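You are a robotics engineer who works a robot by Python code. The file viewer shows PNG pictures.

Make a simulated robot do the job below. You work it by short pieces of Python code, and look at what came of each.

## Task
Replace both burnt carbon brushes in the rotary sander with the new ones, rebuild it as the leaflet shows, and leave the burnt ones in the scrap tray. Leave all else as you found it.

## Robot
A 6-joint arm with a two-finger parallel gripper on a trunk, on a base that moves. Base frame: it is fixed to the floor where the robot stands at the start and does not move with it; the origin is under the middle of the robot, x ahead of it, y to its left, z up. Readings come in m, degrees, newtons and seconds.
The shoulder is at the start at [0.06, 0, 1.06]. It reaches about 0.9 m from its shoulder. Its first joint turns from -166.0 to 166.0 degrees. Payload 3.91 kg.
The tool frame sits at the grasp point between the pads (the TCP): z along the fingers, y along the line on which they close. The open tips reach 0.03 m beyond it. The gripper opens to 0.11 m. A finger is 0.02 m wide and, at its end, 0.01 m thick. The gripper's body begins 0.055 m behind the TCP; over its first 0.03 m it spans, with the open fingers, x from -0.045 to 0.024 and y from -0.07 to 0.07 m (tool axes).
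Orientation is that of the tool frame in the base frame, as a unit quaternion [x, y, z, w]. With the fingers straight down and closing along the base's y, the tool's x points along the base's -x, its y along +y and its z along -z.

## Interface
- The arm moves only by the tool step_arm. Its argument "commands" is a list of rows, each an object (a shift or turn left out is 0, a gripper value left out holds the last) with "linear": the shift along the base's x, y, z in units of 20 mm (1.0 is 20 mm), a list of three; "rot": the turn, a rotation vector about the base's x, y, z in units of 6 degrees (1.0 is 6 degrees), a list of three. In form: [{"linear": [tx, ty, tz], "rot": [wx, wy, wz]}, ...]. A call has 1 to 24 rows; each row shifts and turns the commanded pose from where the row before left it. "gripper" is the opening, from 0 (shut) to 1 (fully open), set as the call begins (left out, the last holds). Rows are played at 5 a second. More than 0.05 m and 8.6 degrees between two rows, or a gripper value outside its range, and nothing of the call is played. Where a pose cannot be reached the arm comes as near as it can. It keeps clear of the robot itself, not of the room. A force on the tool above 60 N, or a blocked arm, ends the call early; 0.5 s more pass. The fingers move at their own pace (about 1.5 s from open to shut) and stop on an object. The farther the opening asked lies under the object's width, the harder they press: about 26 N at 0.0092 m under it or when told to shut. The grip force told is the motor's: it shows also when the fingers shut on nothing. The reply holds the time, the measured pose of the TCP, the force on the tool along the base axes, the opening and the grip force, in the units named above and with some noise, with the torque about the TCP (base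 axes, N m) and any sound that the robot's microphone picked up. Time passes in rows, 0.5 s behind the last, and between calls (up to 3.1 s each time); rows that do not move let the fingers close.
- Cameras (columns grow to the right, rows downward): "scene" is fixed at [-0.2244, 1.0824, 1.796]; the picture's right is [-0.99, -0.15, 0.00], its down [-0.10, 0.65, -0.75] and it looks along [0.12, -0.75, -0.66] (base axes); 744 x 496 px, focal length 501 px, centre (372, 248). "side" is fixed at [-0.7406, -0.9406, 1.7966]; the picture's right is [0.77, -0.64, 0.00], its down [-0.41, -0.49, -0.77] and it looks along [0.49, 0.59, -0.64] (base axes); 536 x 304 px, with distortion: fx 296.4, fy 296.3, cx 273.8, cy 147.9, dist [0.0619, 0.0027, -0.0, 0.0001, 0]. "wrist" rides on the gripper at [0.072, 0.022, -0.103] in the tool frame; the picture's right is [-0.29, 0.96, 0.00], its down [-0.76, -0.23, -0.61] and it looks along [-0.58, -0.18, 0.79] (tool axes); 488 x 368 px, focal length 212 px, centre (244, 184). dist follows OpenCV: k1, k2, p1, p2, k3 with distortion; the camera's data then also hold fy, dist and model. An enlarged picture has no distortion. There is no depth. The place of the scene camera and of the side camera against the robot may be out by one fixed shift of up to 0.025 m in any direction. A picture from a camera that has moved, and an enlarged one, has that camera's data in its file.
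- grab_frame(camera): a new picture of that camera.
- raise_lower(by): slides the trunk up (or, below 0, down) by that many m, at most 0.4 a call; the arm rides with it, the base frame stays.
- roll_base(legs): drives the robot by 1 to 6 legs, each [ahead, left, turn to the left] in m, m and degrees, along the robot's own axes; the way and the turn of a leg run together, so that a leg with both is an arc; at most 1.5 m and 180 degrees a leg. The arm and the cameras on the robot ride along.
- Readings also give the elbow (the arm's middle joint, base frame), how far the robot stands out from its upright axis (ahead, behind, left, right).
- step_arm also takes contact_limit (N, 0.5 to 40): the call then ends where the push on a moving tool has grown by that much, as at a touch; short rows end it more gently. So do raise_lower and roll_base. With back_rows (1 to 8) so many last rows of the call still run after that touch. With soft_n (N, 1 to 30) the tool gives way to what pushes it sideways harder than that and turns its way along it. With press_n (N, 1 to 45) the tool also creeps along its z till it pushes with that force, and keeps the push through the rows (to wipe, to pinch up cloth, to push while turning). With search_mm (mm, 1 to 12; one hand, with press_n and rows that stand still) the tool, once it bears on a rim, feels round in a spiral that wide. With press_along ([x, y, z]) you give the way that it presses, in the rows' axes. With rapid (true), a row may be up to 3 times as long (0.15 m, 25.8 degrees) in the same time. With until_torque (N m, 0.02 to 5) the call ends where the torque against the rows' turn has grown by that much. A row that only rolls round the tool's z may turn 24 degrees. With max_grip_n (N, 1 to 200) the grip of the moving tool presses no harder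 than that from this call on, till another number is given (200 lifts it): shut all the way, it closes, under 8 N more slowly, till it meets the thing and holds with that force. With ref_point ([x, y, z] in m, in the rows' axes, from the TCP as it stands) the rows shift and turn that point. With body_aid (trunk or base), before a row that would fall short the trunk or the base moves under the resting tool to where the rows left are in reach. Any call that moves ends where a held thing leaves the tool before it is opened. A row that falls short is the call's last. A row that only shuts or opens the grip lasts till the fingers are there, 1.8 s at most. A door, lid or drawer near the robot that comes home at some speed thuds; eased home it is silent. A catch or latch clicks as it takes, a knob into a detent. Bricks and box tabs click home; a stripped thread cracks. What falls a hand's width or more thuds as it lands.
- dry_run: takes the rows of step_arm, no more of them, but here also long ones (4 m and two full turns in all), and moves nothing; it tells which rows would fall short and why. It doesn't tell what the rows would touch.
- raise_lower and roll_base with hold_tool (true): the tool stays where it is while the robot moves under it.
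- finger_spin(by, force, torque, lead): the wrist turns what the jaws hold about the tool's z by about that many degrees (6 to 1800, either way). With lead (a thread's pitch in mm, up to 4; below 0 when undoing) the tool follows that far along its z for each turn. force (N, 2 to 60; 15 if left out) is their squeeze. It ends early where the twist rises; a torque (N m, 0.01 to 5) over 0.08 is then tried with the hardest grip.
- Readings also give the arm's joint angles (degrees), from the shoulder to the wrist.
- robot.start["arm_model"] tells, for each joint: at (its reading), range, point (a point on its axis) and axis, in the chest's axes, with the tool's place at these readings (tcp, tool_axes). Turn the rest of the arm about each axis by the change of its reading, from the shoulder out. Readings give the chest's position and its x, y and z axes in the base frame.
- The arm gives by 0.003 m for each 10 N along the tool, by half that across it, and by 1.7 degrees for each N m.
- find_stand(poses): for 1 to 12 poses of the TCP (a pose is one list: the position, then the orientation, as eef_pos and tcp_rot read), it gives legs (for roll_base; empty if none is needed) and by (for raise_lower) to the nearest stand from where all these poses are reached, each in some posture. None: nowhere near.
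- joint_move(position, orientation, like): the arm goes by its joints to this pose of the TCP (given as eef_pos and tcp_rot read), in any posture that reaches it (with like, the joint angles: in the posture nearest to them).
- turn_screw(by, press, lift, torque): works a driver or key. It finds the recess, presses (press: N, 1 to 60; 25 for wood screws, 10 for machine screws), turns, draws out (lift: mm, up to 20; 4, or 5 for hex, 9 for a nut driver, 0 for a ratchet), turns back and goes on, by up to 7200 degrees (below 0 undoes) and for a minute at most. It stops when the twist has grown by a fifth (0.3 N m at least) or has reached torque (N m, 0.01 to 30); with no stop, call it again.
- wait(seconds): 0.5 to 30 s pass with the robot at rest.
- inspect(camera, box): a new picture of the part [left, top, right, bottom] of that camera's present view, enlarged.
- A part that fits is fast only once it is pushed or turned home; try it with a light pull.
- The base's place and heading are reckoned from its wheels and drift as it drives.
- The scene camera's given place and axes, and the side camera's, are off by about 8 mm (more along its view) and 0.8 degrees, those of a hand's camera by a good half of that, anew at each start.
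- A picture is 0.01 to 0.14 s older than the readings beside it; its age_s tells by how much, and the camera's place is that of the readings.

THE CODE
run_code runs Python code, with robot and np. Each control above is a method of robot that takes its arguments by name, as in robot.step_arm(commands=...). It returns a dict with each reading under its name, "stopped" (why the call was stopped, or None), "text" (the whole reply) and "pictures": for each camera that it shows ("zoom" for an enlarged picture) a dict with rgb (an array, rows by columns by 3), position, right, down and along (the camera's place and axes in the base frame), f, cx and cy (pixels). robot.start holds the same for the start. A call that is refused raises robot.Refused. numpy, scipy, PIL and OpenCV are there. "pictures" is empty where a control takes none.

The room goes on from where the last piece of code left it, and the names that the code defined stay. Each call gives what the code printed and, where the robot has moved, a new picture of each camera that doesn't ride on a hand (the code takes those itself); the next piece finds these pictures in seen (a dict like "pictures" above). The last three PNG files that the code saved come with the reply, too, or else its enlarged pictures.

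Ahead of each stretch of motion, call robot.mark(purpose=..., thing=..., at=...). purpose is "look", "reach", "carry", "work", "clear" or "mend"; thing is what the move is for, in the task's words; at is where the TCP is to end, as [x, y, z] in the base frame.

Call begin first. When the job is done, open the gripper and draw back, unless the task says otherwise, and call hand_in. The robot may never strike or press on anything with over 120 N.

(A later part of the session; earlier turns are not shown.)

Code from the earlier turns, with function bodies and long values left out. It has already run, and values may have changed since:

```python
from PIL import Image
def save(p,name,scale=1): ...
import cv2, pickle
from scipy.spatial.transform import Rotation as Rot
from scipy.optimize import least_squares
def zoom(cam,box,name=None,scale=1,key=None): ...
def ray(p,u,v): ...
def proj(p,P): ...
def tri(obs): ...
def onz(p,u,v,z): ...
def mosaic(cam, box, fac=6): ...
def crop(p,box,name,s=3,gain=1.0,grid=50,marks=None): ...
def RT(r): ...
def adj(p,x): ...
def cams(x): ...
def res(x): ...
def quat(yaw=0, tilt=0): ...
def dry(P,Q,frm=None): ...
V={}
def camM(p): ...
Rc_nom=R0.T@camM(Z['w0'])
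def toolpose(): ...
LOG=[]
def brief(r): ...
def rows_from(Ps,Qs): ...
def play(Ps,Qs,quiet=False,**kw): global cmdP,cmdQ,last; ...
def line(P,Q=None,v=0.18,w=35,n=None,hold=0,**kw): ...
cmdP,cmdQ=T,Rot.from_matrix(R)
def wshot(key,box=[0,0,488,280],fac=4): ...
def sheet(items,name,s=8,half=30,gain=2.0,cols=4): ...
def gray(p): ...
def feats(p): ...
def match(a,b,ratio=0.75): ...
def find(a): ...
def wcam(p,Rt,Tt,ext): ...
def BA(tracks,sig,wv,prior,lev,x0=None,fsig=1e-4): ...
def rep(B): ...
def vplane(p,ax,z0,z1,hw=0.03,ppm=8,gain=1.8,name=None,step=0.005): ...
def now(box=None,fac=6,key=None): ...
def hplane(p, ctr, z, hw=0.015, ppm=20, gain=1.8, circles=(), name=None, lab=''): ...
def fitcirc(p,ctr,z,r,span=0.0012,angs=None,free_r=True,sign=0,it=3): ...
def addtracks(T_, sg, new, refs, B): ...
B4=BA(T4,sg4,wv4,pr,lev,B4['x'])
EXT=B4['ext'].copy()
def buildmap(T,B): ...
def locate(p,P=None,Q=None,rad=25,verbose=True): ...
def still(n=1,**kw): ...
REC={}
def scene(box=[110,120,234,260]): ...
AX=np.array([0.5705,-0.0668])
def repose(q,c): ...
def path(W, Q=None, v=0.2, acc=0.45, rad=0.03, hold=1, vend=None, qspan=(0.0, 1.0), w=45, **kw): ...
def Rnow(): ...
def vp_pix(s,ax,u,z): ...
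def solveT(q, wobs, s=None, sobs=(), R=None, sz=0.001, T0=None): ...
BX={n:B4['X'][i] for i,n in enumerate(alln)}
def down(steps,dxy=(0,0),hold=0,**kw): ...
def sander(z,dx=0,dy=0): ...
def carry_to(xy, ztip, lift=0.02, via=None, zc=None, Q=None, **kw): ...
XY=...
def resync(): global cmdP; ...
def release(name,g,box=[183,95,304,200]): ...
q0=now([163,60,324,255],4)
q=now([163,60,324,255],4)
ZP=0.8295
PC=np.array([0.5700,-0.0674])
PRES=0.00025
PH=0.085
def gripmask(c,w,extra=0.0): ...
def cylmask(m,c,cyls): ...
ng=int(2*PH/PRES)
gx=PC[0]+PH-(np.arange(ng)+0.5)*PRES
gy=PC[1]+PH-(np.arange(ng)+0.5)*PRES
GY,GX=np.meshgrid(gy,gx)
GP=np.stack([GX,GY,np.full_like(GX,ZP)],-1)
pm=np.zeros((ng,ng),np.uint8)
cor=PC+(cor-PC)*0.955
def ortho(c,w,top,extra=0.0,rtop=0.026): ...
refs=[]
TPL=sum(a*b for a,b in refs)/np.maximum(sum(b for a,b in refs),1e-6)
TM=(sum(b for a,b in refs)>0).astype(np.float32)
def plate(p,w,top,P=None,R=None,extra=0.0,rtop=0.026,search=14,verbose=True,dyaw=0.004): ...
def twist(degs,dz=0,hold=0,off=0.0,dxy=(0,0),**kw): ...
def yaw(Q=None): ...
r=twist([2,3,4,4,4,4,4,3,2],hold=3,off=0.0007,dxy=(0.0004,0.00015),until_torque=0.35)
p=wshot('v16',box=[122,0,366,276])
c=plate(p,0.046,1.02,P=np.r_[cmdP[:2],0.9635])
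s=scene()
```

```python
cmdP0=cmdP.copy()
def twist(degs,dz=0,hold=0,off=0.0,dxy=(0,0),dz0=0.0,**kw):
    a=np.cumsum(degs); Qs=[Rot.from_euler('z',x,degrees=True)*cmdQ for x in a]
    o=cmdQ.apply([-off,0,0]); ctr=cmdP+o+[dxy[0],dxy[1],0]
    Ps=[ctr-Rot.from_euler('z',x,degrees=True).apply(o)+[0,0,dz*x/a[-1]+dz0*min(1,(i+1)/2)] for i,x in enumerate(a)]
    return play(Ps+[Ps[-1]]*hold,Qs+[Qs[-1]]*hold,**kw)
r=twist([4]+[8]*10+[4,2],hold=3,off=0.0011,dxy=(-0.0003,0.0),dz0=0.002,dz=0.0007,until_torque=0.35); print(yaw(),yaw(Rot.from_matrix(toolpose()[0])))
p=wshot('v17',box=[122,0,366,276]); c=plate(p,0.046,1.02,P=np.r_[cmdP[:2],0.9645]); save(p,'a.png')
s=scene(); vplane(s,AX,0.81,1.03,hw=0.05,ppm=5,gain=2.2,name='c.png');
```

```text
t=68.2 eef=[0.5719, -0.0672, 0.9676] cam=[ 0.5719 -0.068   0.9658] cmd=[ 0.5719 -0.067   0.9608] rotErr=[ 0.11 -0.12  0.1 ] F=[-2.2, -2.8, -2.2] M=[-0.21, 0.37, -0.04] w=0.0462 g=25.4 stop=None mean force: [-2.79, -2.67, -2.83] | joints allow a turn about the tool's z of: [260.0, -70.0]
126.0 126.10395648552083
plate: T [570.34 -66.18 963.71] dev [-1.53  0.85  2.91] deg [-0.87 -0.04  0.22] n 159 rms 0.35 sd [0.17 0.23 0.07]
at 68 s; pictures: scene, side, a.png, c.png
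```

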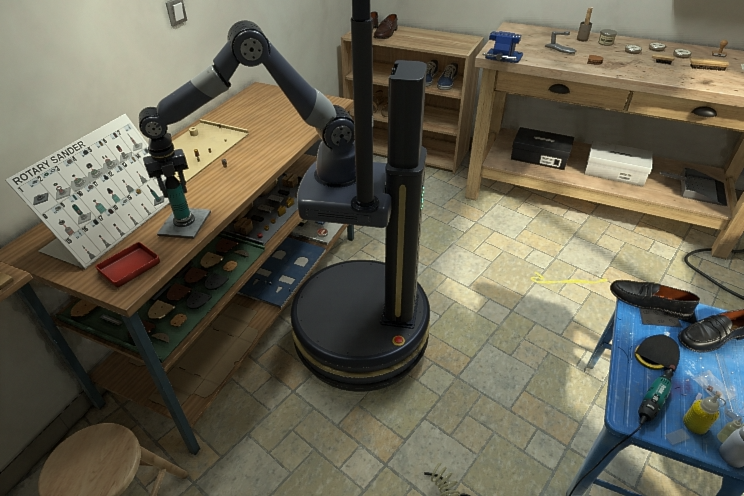

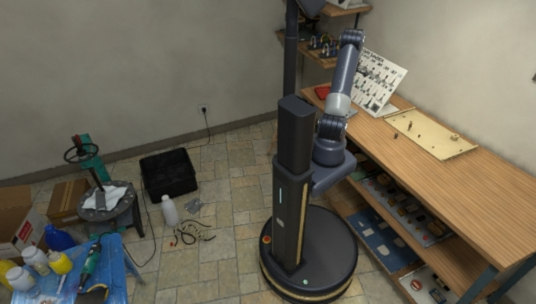

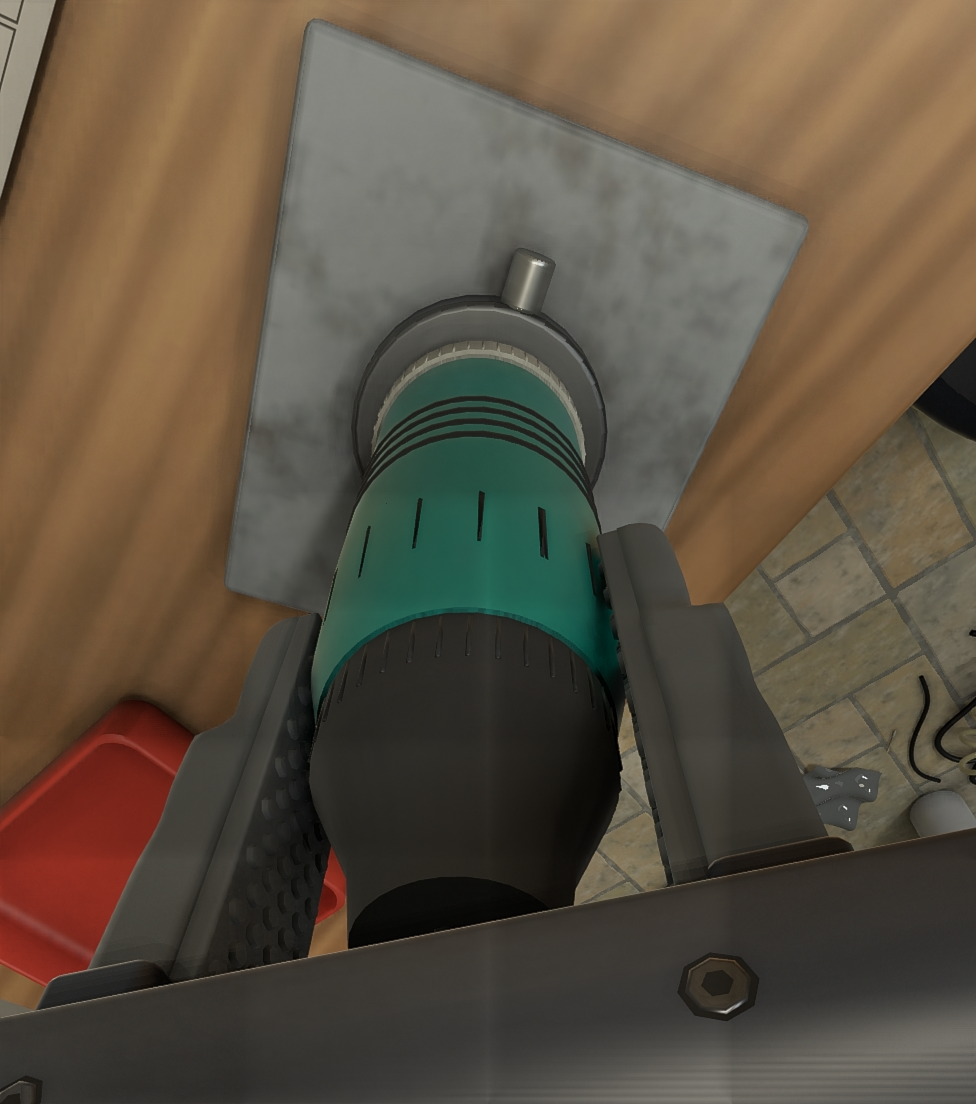

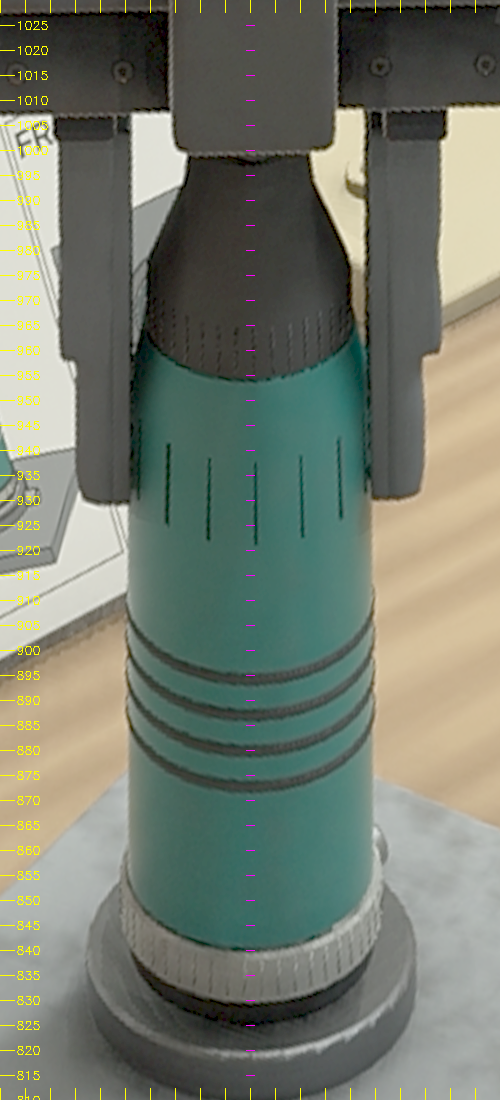

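```python
r=twist([4]+[8]*6+[5,3],hold=3,off=0.0009,dxy=(-0.0004,-0.0004),dz0=0.0012,dz=0.0003,until_torque=0.35); print(yaw(),yaw(Rot.from_matrix(toolpose()[0])))
p=wshot('v18',box=[0,0,488,276]); p['Rr']=Rnow(); c=plate(p,0.046,1.02,P=np.r_[cmdP[:2],0.9645]); save(p,'a.png',0.7)
s=scene(); vplane(s,AX,0.81,0.9,hw=0.05,ppm=8,gain=2.2,name='c.png');
```

```text
t=70.7 eef=[0.5721, -0.0667, 0.9679] cam=[ 0.5732 -0.0668  0.9656] cmd=[ 0.5718 -0.0666  0.9623] rotErr=[0.01 0.11 0.06] F=[-0.8, 0.8, -5.6] M=[0.11, -0.01, -0.03] w=0.0462 g=25.4 stop=None mean force: [-1.06, 0.9, -7.02] | joints allow a turn about the tool's z of: [320.0, -10.0]
-174.00000000000003 -173.93884137608305
plate: T [571.5  -66.4  963.13] dev [-0.33  0.21  0.83] deg [-0.46  0.21  0.11] n 146 rms 0.35 sd [0.37 0.32 0.11]
at 71 s; pictures: scene, side, a.png, c.png
```

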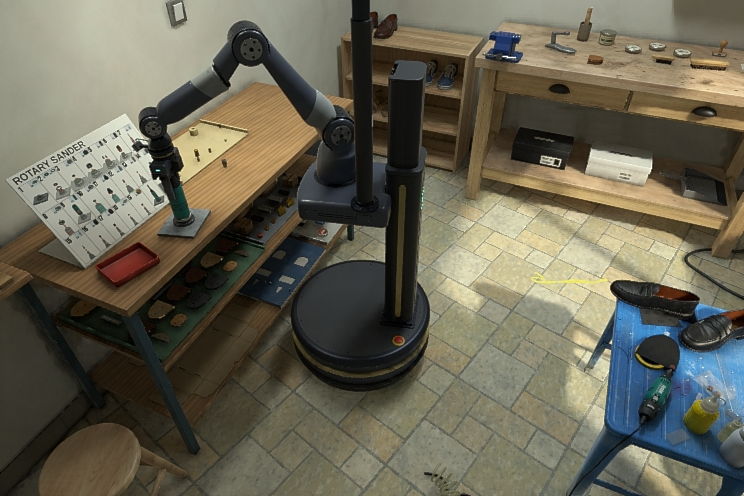

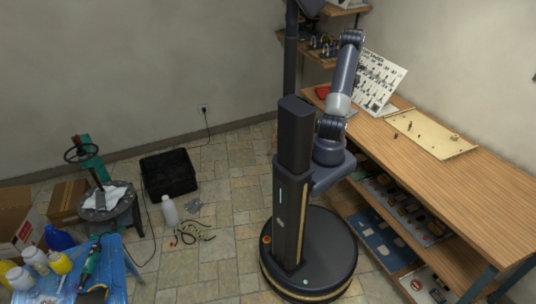

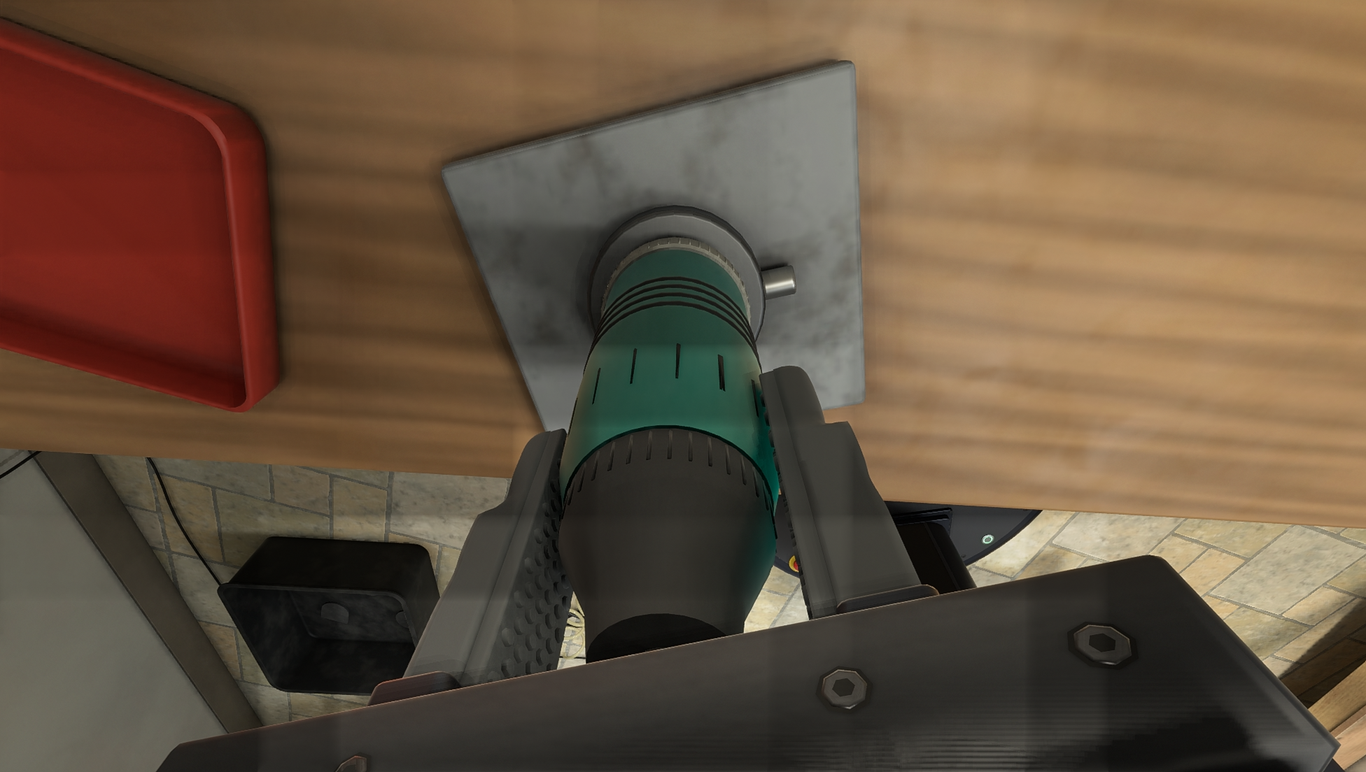

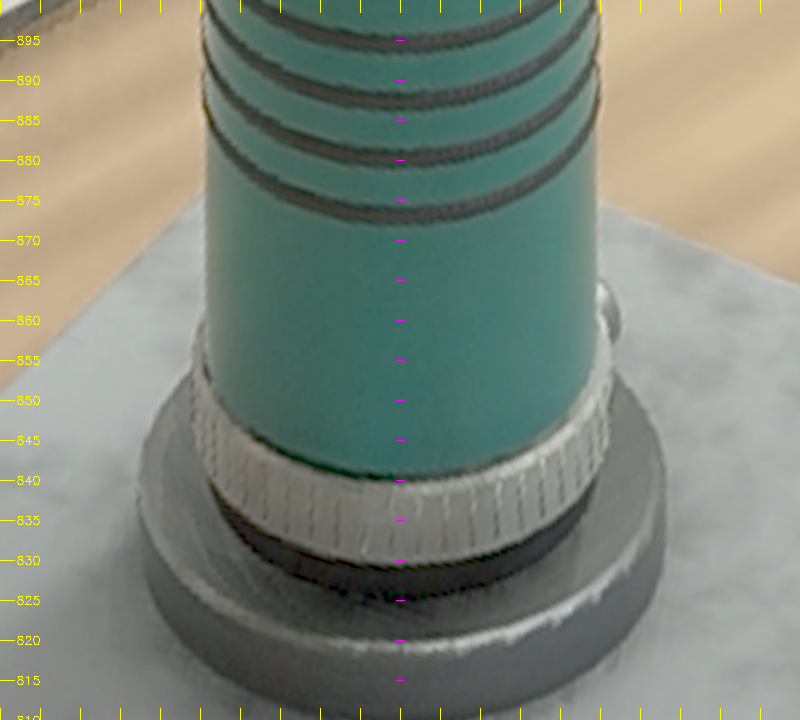

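```python
def roll_rows(total,step=22):
    n=int(np.ceil(abs(total)/step))+2; w=np.ones(n); w[0]=w[-1]=0.35; w[1]=w[-2]=0.75; d=w/w.sum()*total
    if np.abs(d).max()>23.5: return roll_rows(total,step-2)
    return list(d)
TURN=186.0
P1=np.array([0.5709,-0.0666,0.9662]); a=np.cumsum(roll_rows(-312))
Ps=[cmdP.copy(),P1]+[P1]*len(a); Qs=[cmdQ,cmdQ]+[Rot.from_euler('z',x,degrees=True)*cmdQ for x in a]
r=play(Ps+[P1],Qs+[Qs[-1]],gripper=0.53); print(yaw())
p=wshot('v19',box=[0,0,488,276]); p['Rr']=Rnow(); c=plate(p,0.058,1.02,P=np.r_[cmdP[:2],0.9645]); save(p,'a.png',0.7)
f,e=fitcirc(c,AX,0.9661,0.0205,span=0.0012,angs=np.arange(100,225,2)+yaw()); print((f-np.r_[c['Tt'][:2],0])*1000,e)
```

```text
t=76.2 eef=[0.5721, -0.0669, 0.9678] cam=[ 0.5716 -0.0672  0.9667] cmd=[ 0.5709 -0.0666  0.9662] rotErr=[-0.09  0.13  0.03] F=[0.2, -0.1, -0.5] M=[-0.03, 0.0, 0.02] w=0.0582 g=0.0 stop=None joints allow a turn about the tool's z of: [10.0, -320.0]
-125.99999999999994
plate: T [572.81 -68.25 963.31] dev [ 1.91 -1.65 -2.89] deg [ 0.28  0.66 -0.19] n 135 rms 0.38 sd [0.29 0.42 0.07]
[ 1.7383  3.4721 17.5696] 0.08704479803768057
at 76 s; pictures: scene, side, a.png
```

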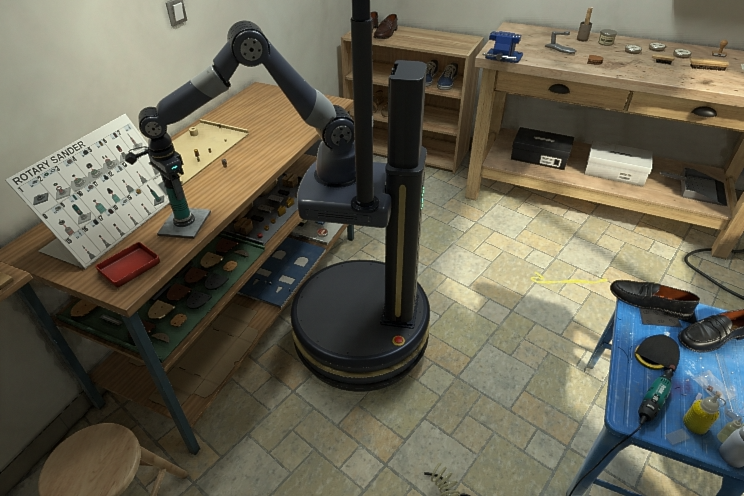

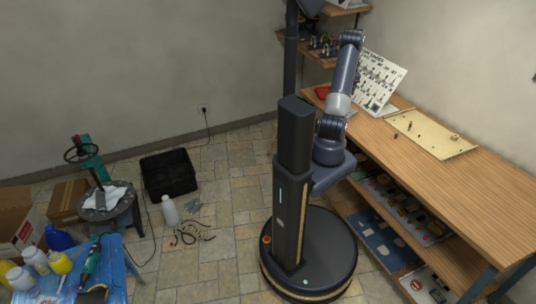

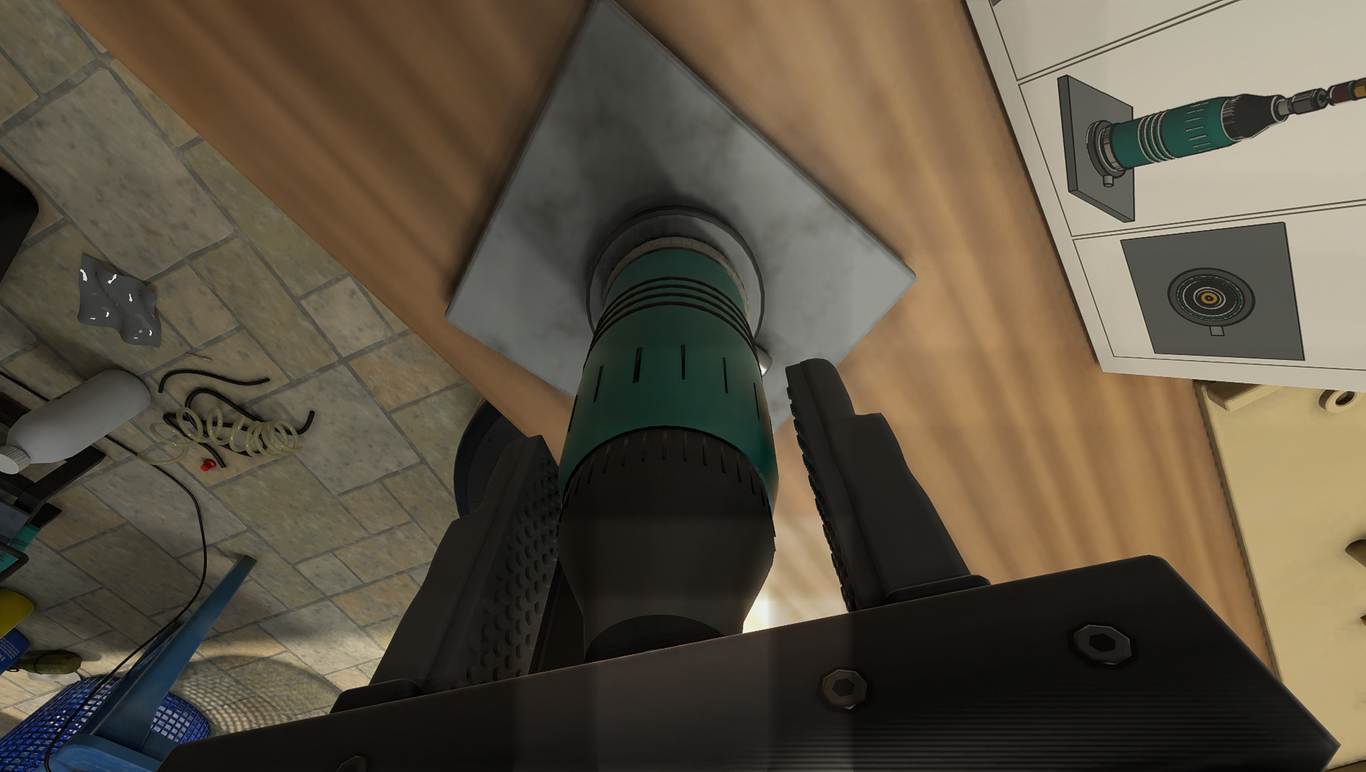

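```python
dR=Rot.from_matrix([Rot.from_quat(L_['q']).as_matrix().T@L_['R'] for L_ in LOG]); rv=dR.as_rotvec(degrees=True); print(len(rv),rv.mean(0),rv.std(0))
RB=Rot.from_rotvec(rv.mean(0),degrees=True).as_matrix()   # camera-derived tool frame = true tool frame * RB
dT=np.array([L_['R'].T@(L_['T']-L_['eef']) for L_ in LOG]); print(dT.mean(0)*1000,dT.std(0)*1000)
def Rread(p): return camM(p)@Rc_nom.T@RB.T
def patches(c,w,top,S_=6):
    im,mm=ortho(c,w,top); h=24; out={}
    for i in range(40,ng-40,24):
        for j in range(40,ng-40,24):
            if TM[i-h:i+h,j-h:j+h].min()<1 or mm[i-h:i+h,j-h:j+h].min()<1: continue
            cc=cv2.matchTemplate(im[i-h-S_:i+h+S_,j-h-S_:j+h+S_].astype(np.float32),TPL[i-h:i+h,j-h:j+h].astype(np.float32),cv2.TM_CCOEFF_NORMED)
            a,b=np.unravel_index(cc.argmax(),cc.shape)
            if cc[a,b]<0.78 or a in(0,2*S_) or b in(0,2*S_): continue
            da=0.5*(cc[a-1,b]-cc[a+1,b])/(cc[a-1,b]-2*cc[a,b]+cc[a+1,b]); db=0.5*(cc[a,b-1]-cc[a,b+1])/(cc[a,b-1]-2*cc[a,b]+cc[a,b+1])
            X0=np.array([PC[0]+PH-i*PRES,PC[1]+PH-j*PRES,ZP]); out[(i,j)]=(X0,proj(c,X0-np.array([a-S_+da,b-S_+db,0])*PRES))
    return out
PV={}
for k,w,top,z in [('v3',.04,1.07,None),('v4',.028,1.07,None),('v11',.028,1.04,None),('v13',.055,1.02,None),('v14',.06,1.02,None),('v15',.046,1.02,.9635),('v16',.046,1.02,.9635),('v17',.046,1.02,.9635),('v18',.046,1.02,.9635),('v19',.058,1.02,.9635)]:
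    P=V[k]['cmd'][0].copy()
    if z: P[2]=z
    c=plate(V[k],w,top,P,Rread(V[k]),verbose=False); PV[k]=(c,patches(c,w,top))
ks=list(PV)
def rf(x,ret=False):
    er=x[:3]; Hm=x[3:7]; py=x[7]; r=[er/0.01,Hm/0.02,[py/0.005]]; cs={}
    for n,k in enumerate(ks):
        d=x[8+6*n:14+6*n]; Rt=Rot.from_rotvec(d[3:]+[0,0,py*(n>=5)]).as_matrix()@Rread(V[k]); c=wcam(V[k],Rt,PV[k][0]['Tt']+d[:3],EXT+np.r_[0,0,0,er]); c['Rt']=Rt; c['Tt']=PV[k][0]['Tt']+d[:3]; cs[k]=c
        X=np.array([v[0] for v in PV[k][1].values()]); U=np.array([v[1] for v in PV[k][1].values()])
        D_=X[:,:2]-PC; D2=np.stack([D_[:,0]*(1+Hm[0])+Hm[1]*D_[:,1],D_[:,1]*(1-Hm[0])+Hm[1]*D_[:,0]],1)/(1+(D_@Hm[2:])[:,None]/0.3)
        r.append(((proj(c,np.c_[PC+D2,X[:,2]])-U)/0.4).ravel()); r.append(d[3:]/0.0012); r.append(d[:3]/0.01)
    return cs if ret else np.concatenate(r)
so=least_squares(rf,np.zeros(8+6*len(ks)),loss='soft_l1',x_scale=1e-3); sd=np.sqrt(np.diag(np.linalg.inv(so.jac.T@so.jac)))
print(so.x[:8]*1000,sd[:8]*1000,np.median(np.abs(so.fun))); cs=rf(so.x,True)
for n,k in enumerate(ks): print(k,len(PV[k][1]),np.round(cs[k]['Tt']*1000,2),np.round(np.degrees(so.x[11+6*n:14+6*n]),2),np.round(yaw(V[k]['cmd'][1])))
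```

```text
34 [ 0.1284 -0.0775  0.0399] [0.0788 0.0837 0.083 ]
[ 0.649  -0.7821  0.6564] [0.9046 0.8067 0.814 ]
[  1.6338  -5.6729  -0.0116  -0.3223  -0.4743 -16.3     -1.3731  -0.0823] [1.2682 2.0246 0.7852 0.2733 0.1815 1.9321 1.7002 1.0802] 0.468676332630551
v3 89 [ 565.83  -58.17 1123.9 ] [ 0.01 -0.02 -0.08] 0.0
v4 94 [ 570.52  -69.14 1070.48] [-0.01  0.    0.04] 0.0
v11 95 [ 568.85  -66.23 1046.46] [ 0.01 -0.04  0.01] 0.0
v13 80 [569.49 -66.93 996.6 ] [-0.    0.01 -0.06] 0.0
v14 74 [568.31 -65.35 962.34] [-0.01  0.01  0.08] 0.0
v15 72 [568.92 -67.03 962.58] [ 0.02 -0.02 -0.05] 6.0
v16 65 [569.14 -68.   962.76] [ 0.01 -0.02  0.01] 36.0
v17 65 [571.13 -67.67 963.28] [-0.58 -0.04  0.09] 126.0
v18 57 [572.34 -67.2  963.05] [-0.09  0.01  0.04] -174.0
v19 59 [572.56 -66.95 963.21] [ 0.18  0.19 -0.12] -126.0
at 76 s; pictures: none, as the robot has not moved
```

```python
def stroke(total,dz0=0.0,dzmid=0.0,step=18,hold=3,**kw):
    a=np.cumsum(roll_rows(total,step)); P=cmdP+[0,0,dz0]; Ps=[];Qs=[]
    if dz0: Ps.append(P);Qs.append(cmdQ)
    for x in a: Ps.append(P); Qs.append(Rot.from_euler('z',x,degrees=True)*cmdQ)
    if dzmid: Ps.append(P+[0,0,dzmid]); Qs.append(Qs[-1])
    return play(Ps+[Ps[-1]]*hold,Qs+[Qs[-1]]*hold,**kw)
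line(cmdP+[-0.0007,-0.00095,0],n=1,hold=3,gripper=0.0)
r=stroke(306,dz0=0.0025,until_torque=0.35); TURN+=306; print(yaw(),TURN)
s=scene(); vplane(s,AX,0.81,0.9,hw=0.05,ppm=8,gain=2.2,name='c.png');
```

```text
t=77.1 eef=[0.5716, -0.0671, 0.9675] cam=[ 0.571  -0.0674  0.9664] cmd=[ 0.5702 -0.0676  0.9662] rotErr=[-0.11  0.13 -0.02] F=[2.3, 0.6, 2.4] M=[0.03, 0.05, 0.02] w=0.0463 g=26.0 stop=None mean force: [2.67, 0.61, 2.07] | joints allow a turn about the tool's z of: [10.0, -320.0]
t=81.8 eef=[0.5719, -0.0679, 0.9692] cam=[ 0.5712 -0.0673  0.9683] cmd=[ 0.5702 -0.0676  0.9687] rotErr=[0.   0.3  0.14] F=[-0.3, 0.2, -0.6] M=[0.04, -0.02, 0.02] w=0.0463 g=25.4 stop=None mean force: [0.56, 0.2, -0.54] | joints allow a turn about the tool's z of: [320.0, -20.0]
179.99999999999994 492.0
at 82 s; pictures: scene, side, c.png
```

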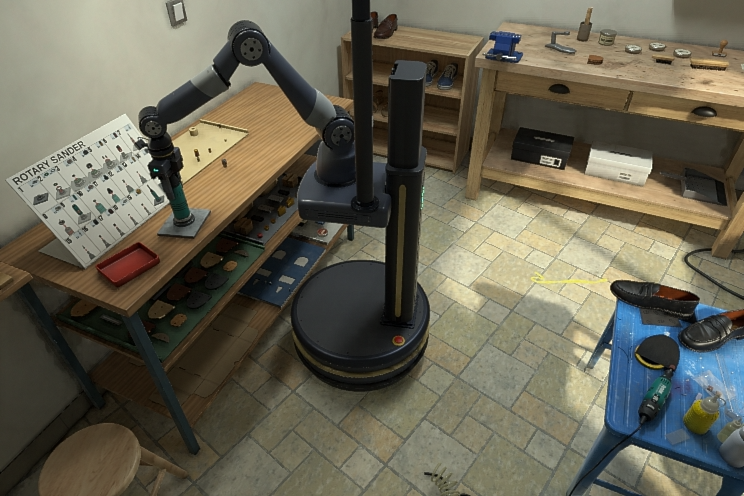

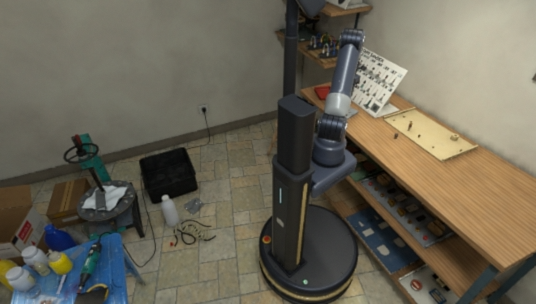

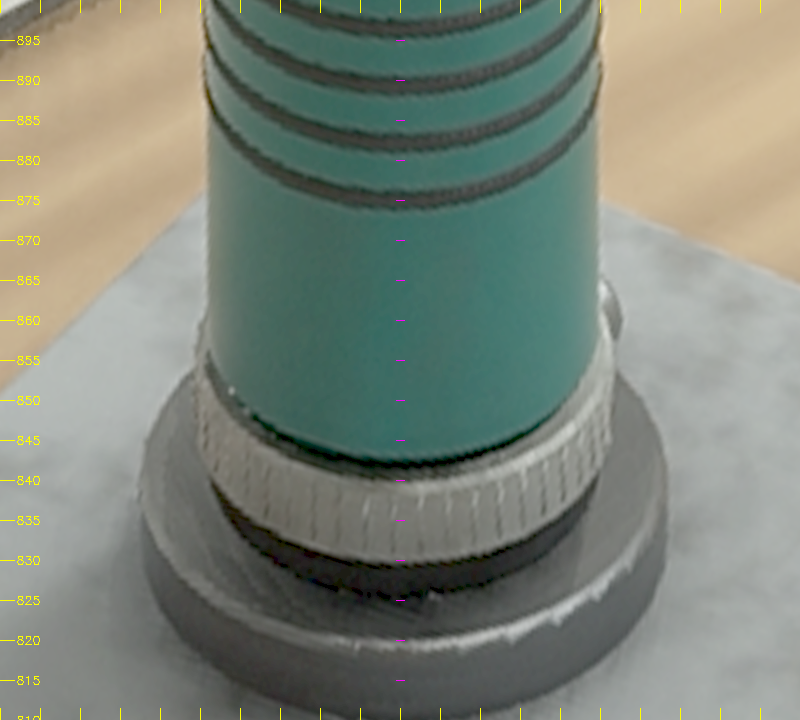

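```python
r=down([-1,-1],hold=4)
s=scene(); vplane(s,AX,0.81,0.9,hw=0.05,ppm=8,gain=2.2,name='c.png');
```

```text
t=83.1 eef=[0.5719, -0.0679, 0.9692] cam=[ 0.5712 -0.0672  0.9682] cmd=[ 0.5702 -0.0676  0.9707] rotErr=[-0.    0.32  0.08] F=[-0.4, -0.7, -6.1] M=[0.03, -0.05, 0.03] w=0.0463 g=25.6 stop=None mean force: [-0.13, 0.52, -6.0] | joints allow a turn about the tool's z of: [320.0, -20.0]
at 83 s; pictures: scene, side, c.png
```

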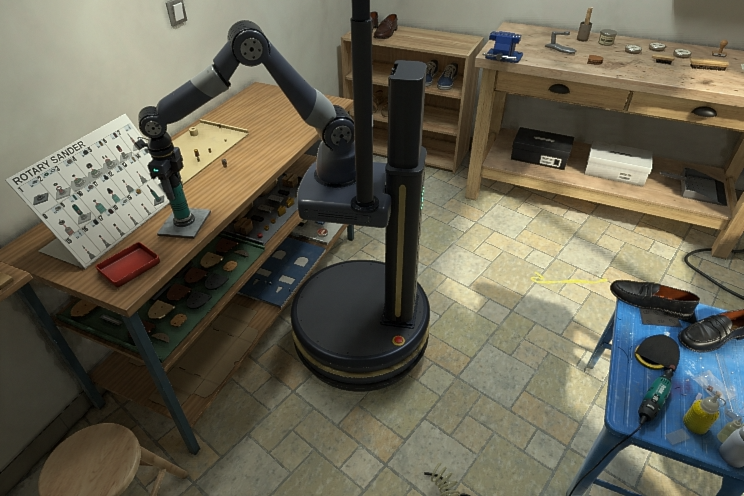

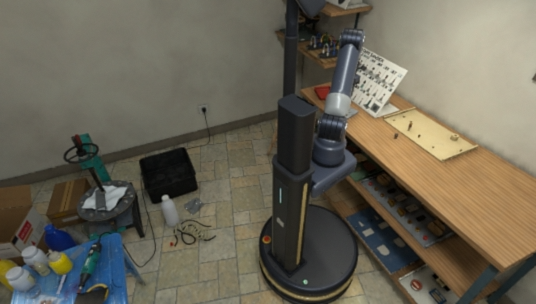

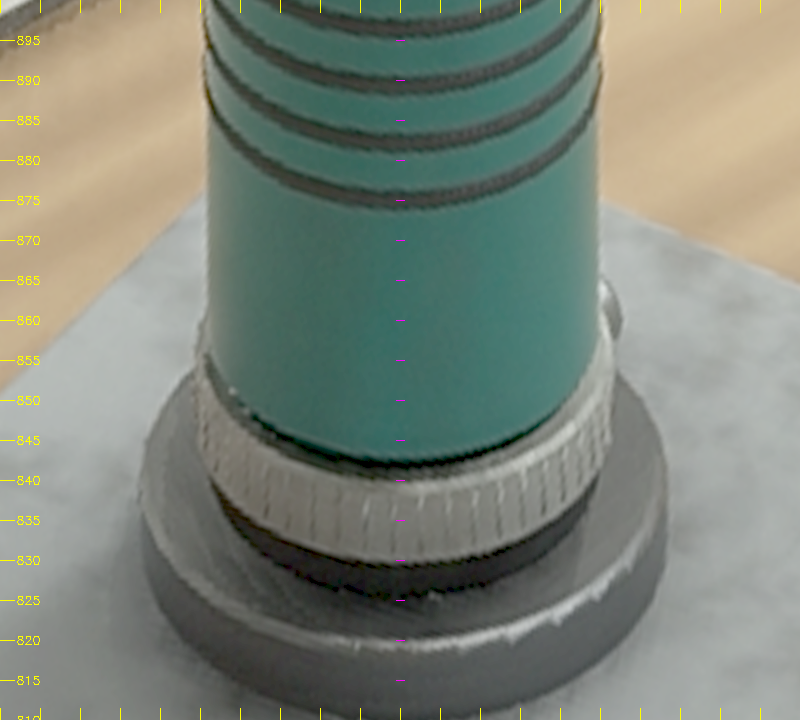

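```python
def regrip(total,z,g=0.53):
    P1=cmdP.copy(); P1[2]=z; a=np.cumsum(roll_rows(total))
    Ps=[P1]+[P1]*len(a); Qs=[cmdQ]+[Rot.from_euler('z',x,degrees=True)*cmdQ for x in a]
    play([cmdP.copy()]+Ps,[cmdQ]+Qs,gripper=g)
regrip(-306,0.9684)
still(2,gripper=0.0)
r=stroke(306,dz0=0.0038,until_torque=0.35); TURN+=306; print(yaw(),TURN)
s=scene(); vplane(s,AX,0.81,0.9,hw=0.05,ppm=8,gain=2.2,name='c.png');
```

```text
t=87.8 eef=[0.5719, -0.07, 0.9687] cam=[ 0.5698 -0.0701  0.9685] cmd=[ 0.5702 -0.0676  0.9684] rotErr=[-0.18  0.   -0.23] F=[0.3, 0.7, -0.8] M=[0.02, -0.05, 0.02] w=0.0581 g=0.0 stop=None joints allow a turn about the tool's z of: [10.0, -320.0]
t=88.8 eef=[0.5714, -0.0691, 0.9683] cam=[ 0.5702 -0.0692  0.9677] cmd=[ 0.5702 -0.0676  0.9684] rotErr=[ 0.16  0.3  -0.18] F=[-2.8, 1.3, -0.6] M=[0.01, 0.16, 0.02] w=0.0457 g=25.6 stop=None mean force: [-1.81, 0.45, 0.05] | joints allow a turn about the tool's z of: [10.0, -320.0]
t=93.5 eef=[0.5708, -0.0673, 0.9717] cam=[ 0.5696 -0.0681  0.9709] cmd=[ 0.5702 -0.0676  0.9722] rotErr=[0.16 0.2  0.06] F=[0.1, -0.2, -1.5] M=[-0.02, 0.01, 0.0] w=0.0457 g=26.1 stop=None mean force: [0.11, 0.05, -1.16] | joints allow a turn about the tool's z of: [320.0, -20.0]
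179.9999999999999 798.0
at 94 s; pictures: scene, side, c.png
```

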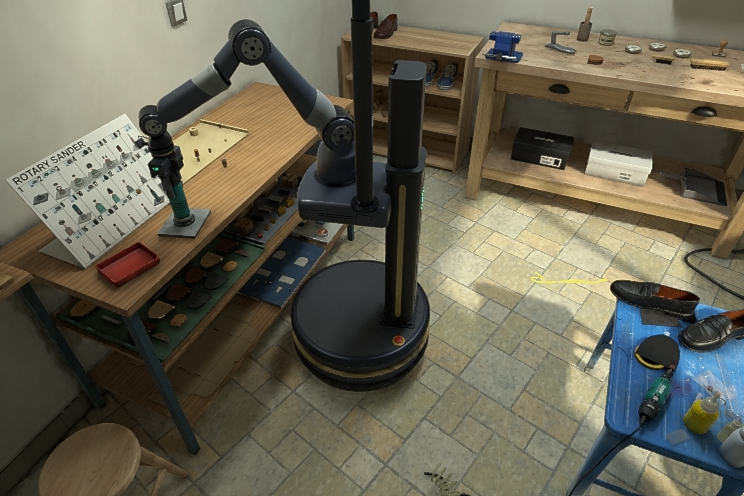

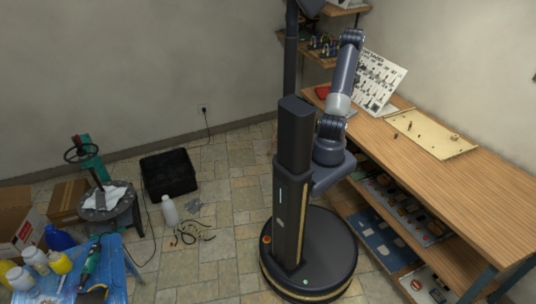

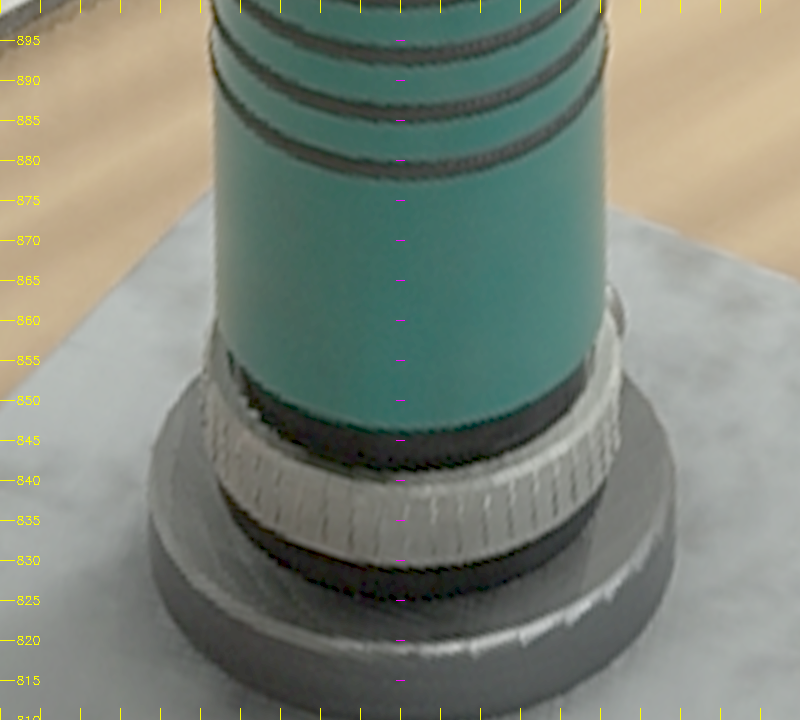

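```python
p=wshot('v20',box=[122,0,366,276]); c=plate(p,0.046,1.02,P=np.r_[cmdP[:2],0.969],R=Rread(p),dyaw=0.03,search=20)
REC['housing_free']=dict(cmd=cmdP.copy(),Q=cmdQ,img=p,s=s,T=c['Tt'])
robot.mark(purpose='work',thing='housing with front bearing and nose cone (draw off)',at=[0.5702,-0.0676,1.14])
r=down([-2,-4,-5,-5,-5,-3,-1],hold=3,contact_limit=5)
s=scene([110,100,234,260]); vplane(s,AX,0.81,1.05,hw=0.05,ppm=5,gain=2.2,name='c.png');
```

```text
plate: T [571.08 -66.47 968.58] dev [ 0.88  1.08 -3.62] deg [-0.53  0.43 -0.89] n 136 rms 0.3 sd [0.35 0.28 0.08]
t=95.7 eef=[0.5711, -0.0681, 0.9978] cam=[ 0.5706 -0.0682  0.9974] cmd=[ 0.5702 -0.0676  0.9972] rotErr=[0.11 0.29 0.06] F=[0.5, 0.1, -0.6] M=[-0.01, 0.02, 0.02] w=0.0457 g=25.9 stop=None mean force: [-0.23, -0.08, -1.08] | joints allow a turn about the tool's z of: [320.0, -20.0]
at 96 s; pictures: scene, side, c.png
```

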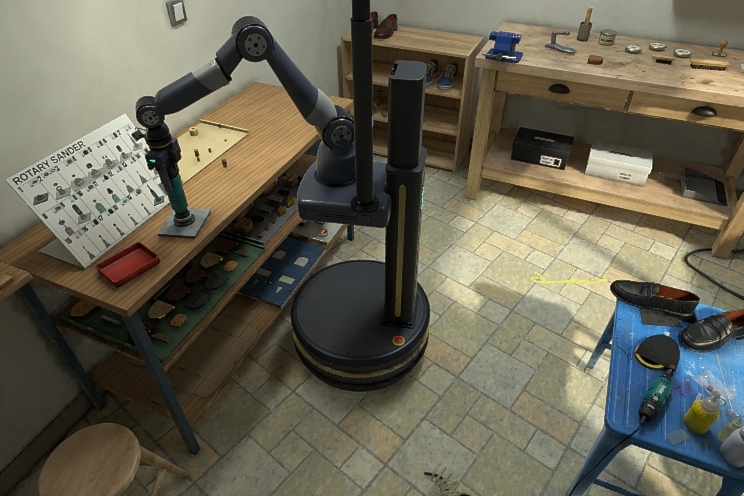

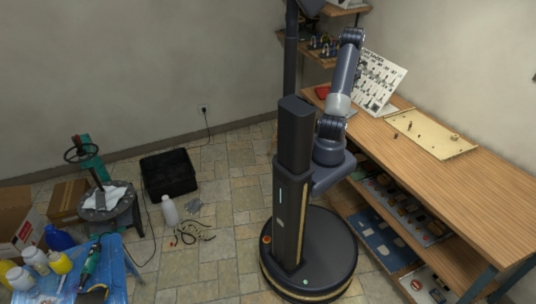

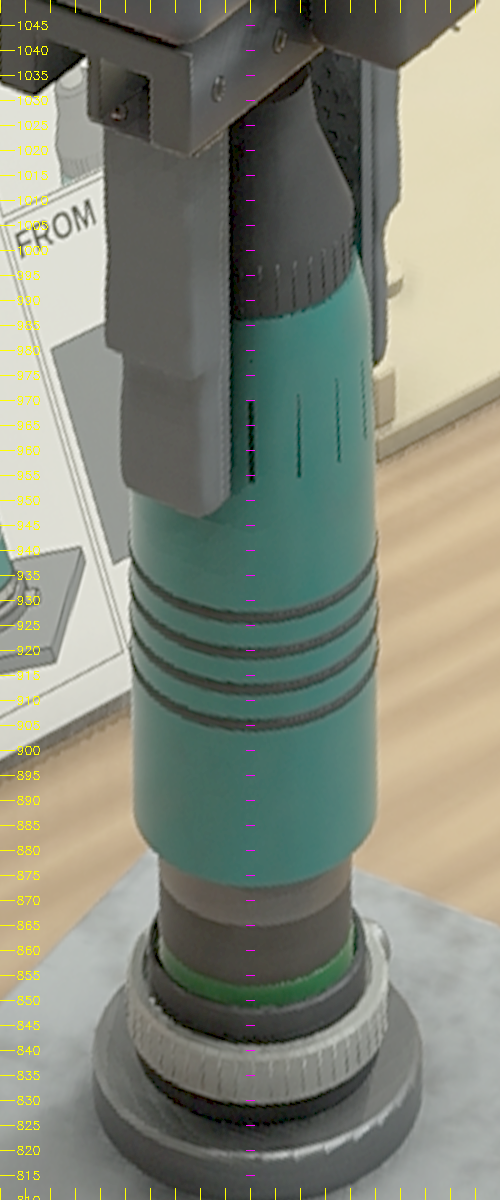

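```python
line(cmdP+[0,0,0.142],v=0.09,hold=1)
s=scene([100,70,224,260]); vplane(s,AX,0.81,1.08,hw=0.05,ppm=5,gain=2.2,name='c.png');
p=wshot('v21',box=[122,0,366,276]); save(p,'a.png')
REC['housing_up']=dict(cmd=cmdP.copy(),Q=cmdQ,img=p,s=s)
```

```text
t=98.4 eef=[0.5706, -0.0683, 1.1403] cam=[ 0.5719 -0.0685  1.1397] cmd=[ 0.5702 -0.0676  1.1392] rotErr=[0.2  0.27 0.05] F=[-0.3, 0.5, -0.8] M=[-0.02, 0.01, -0.05] w=0.0457 g=25.8 stop=None joints allow a turn about the tool's z of: [320.0, -20.0]
at 98 s; pictures: scene, side, c.png, a.png
```

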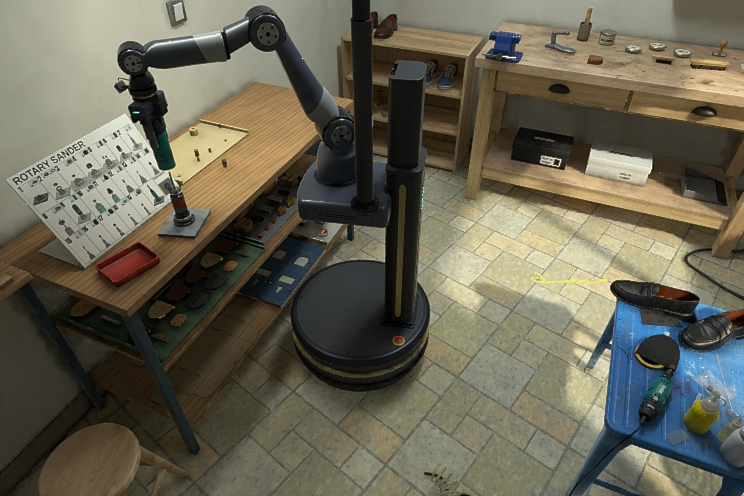

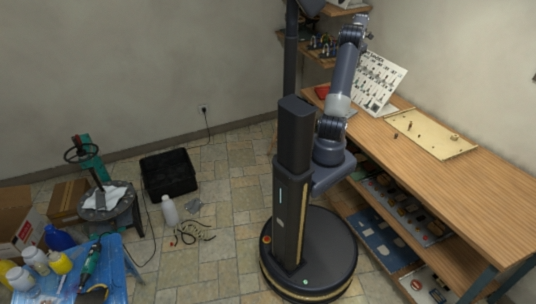

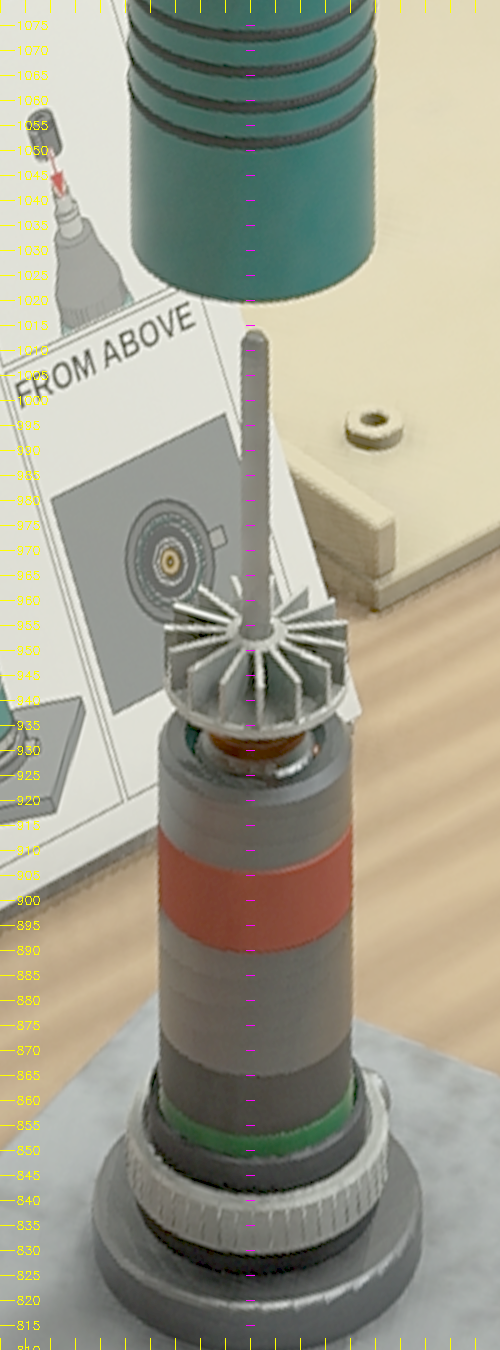

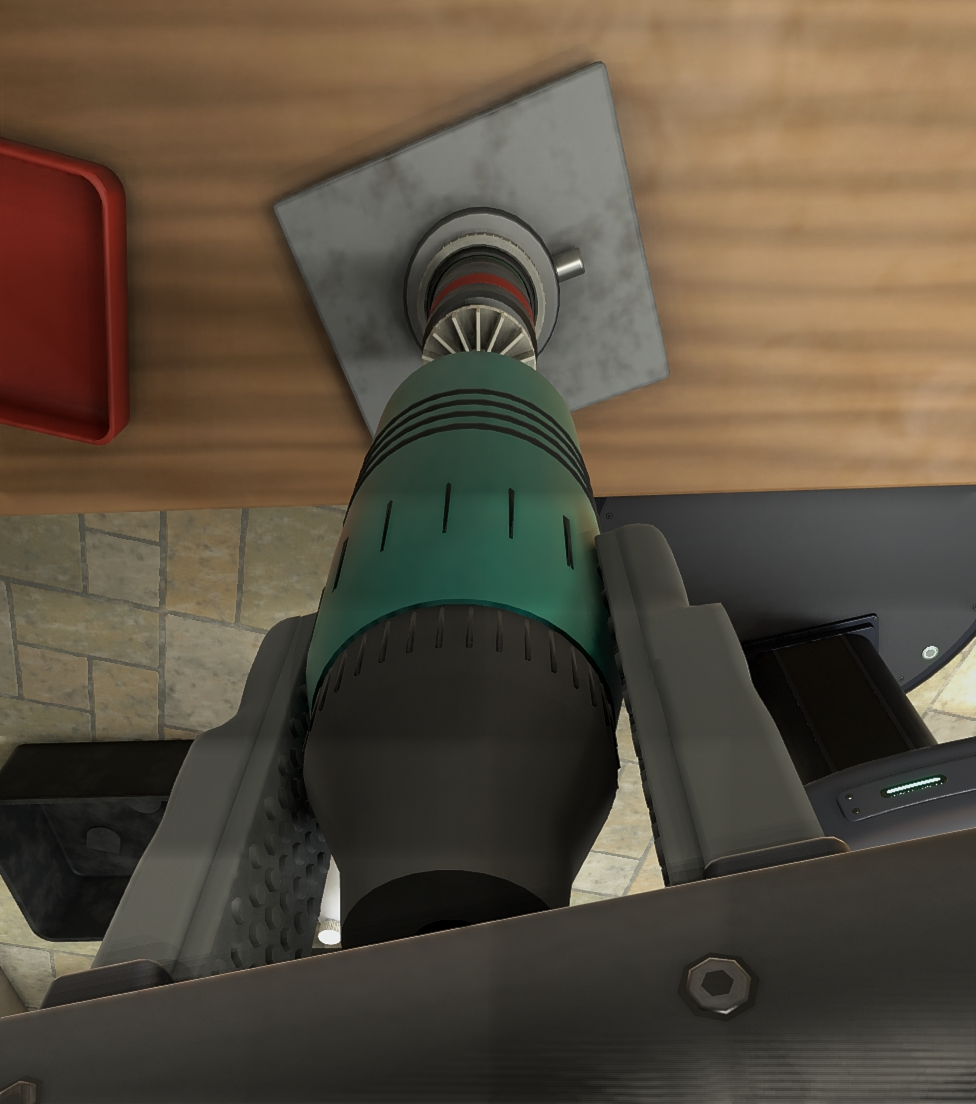

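```python
XY['housing']=(0.415,-0.60)
robot.mark(purpose='carry',thing='housing with front bearing and nose cone, to the bench',at=[0.415,-0.60,0.927])
path([np.r_[0.50,-0.30,1.13],np.r_[XY['housing'],1.04],np.r_[XY['housing'],0.932]],Q=quat(110),rad=0.08,hold=0)
r=down([1.5,1.2,1,1,1,1,1,1,1],contact_limit=3)
s=scene([190,70,314,200]); vplane(s,XY['housing'],0.79,0.92,hw=0.05,ppm=6,name='b.png');
```

```text
rows 21
t=103.7 eef=[0.4167, -0.601, 0.9314] cam=[ 0.4178 -0.6022  0.9308] cmd=[ 0.415 -0.6    0.932] rotErr=[0.08 0.15 0.27] F=[0.5, -0.4, -0.9] M=[0.0, 0.02, 0.01] w=0.0457 g=25.3 stop=None joints allow a turn about the tool's z of: [320.0, -20.0]
t=105.5 eef=[0.4153, -0.6004, 0.9261] cam=[ 0.4157 -0.6009  0.9257] cmd=[ 0.415  -0.6     0.9223] rotErr=[0.01 0.17 0.28] F=[-0.5, 0.1, -0.3] M=[-0.03, 0.0, -0.01] w=0.0457 g=25.8 stop=stopped in row 7: the force on the tool changed by as much as was asked; the commanded pose now lies on the row's line, as far along as the tool got joints allow a turn about the tool's z of: [320.0, -20.0] | stopped in row 7: the force on the tool changed by as much as was asked; the commanded pose now lies on the row's line, as far along as the tool got
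at 106 s; pictures: scene, side, b.png
```

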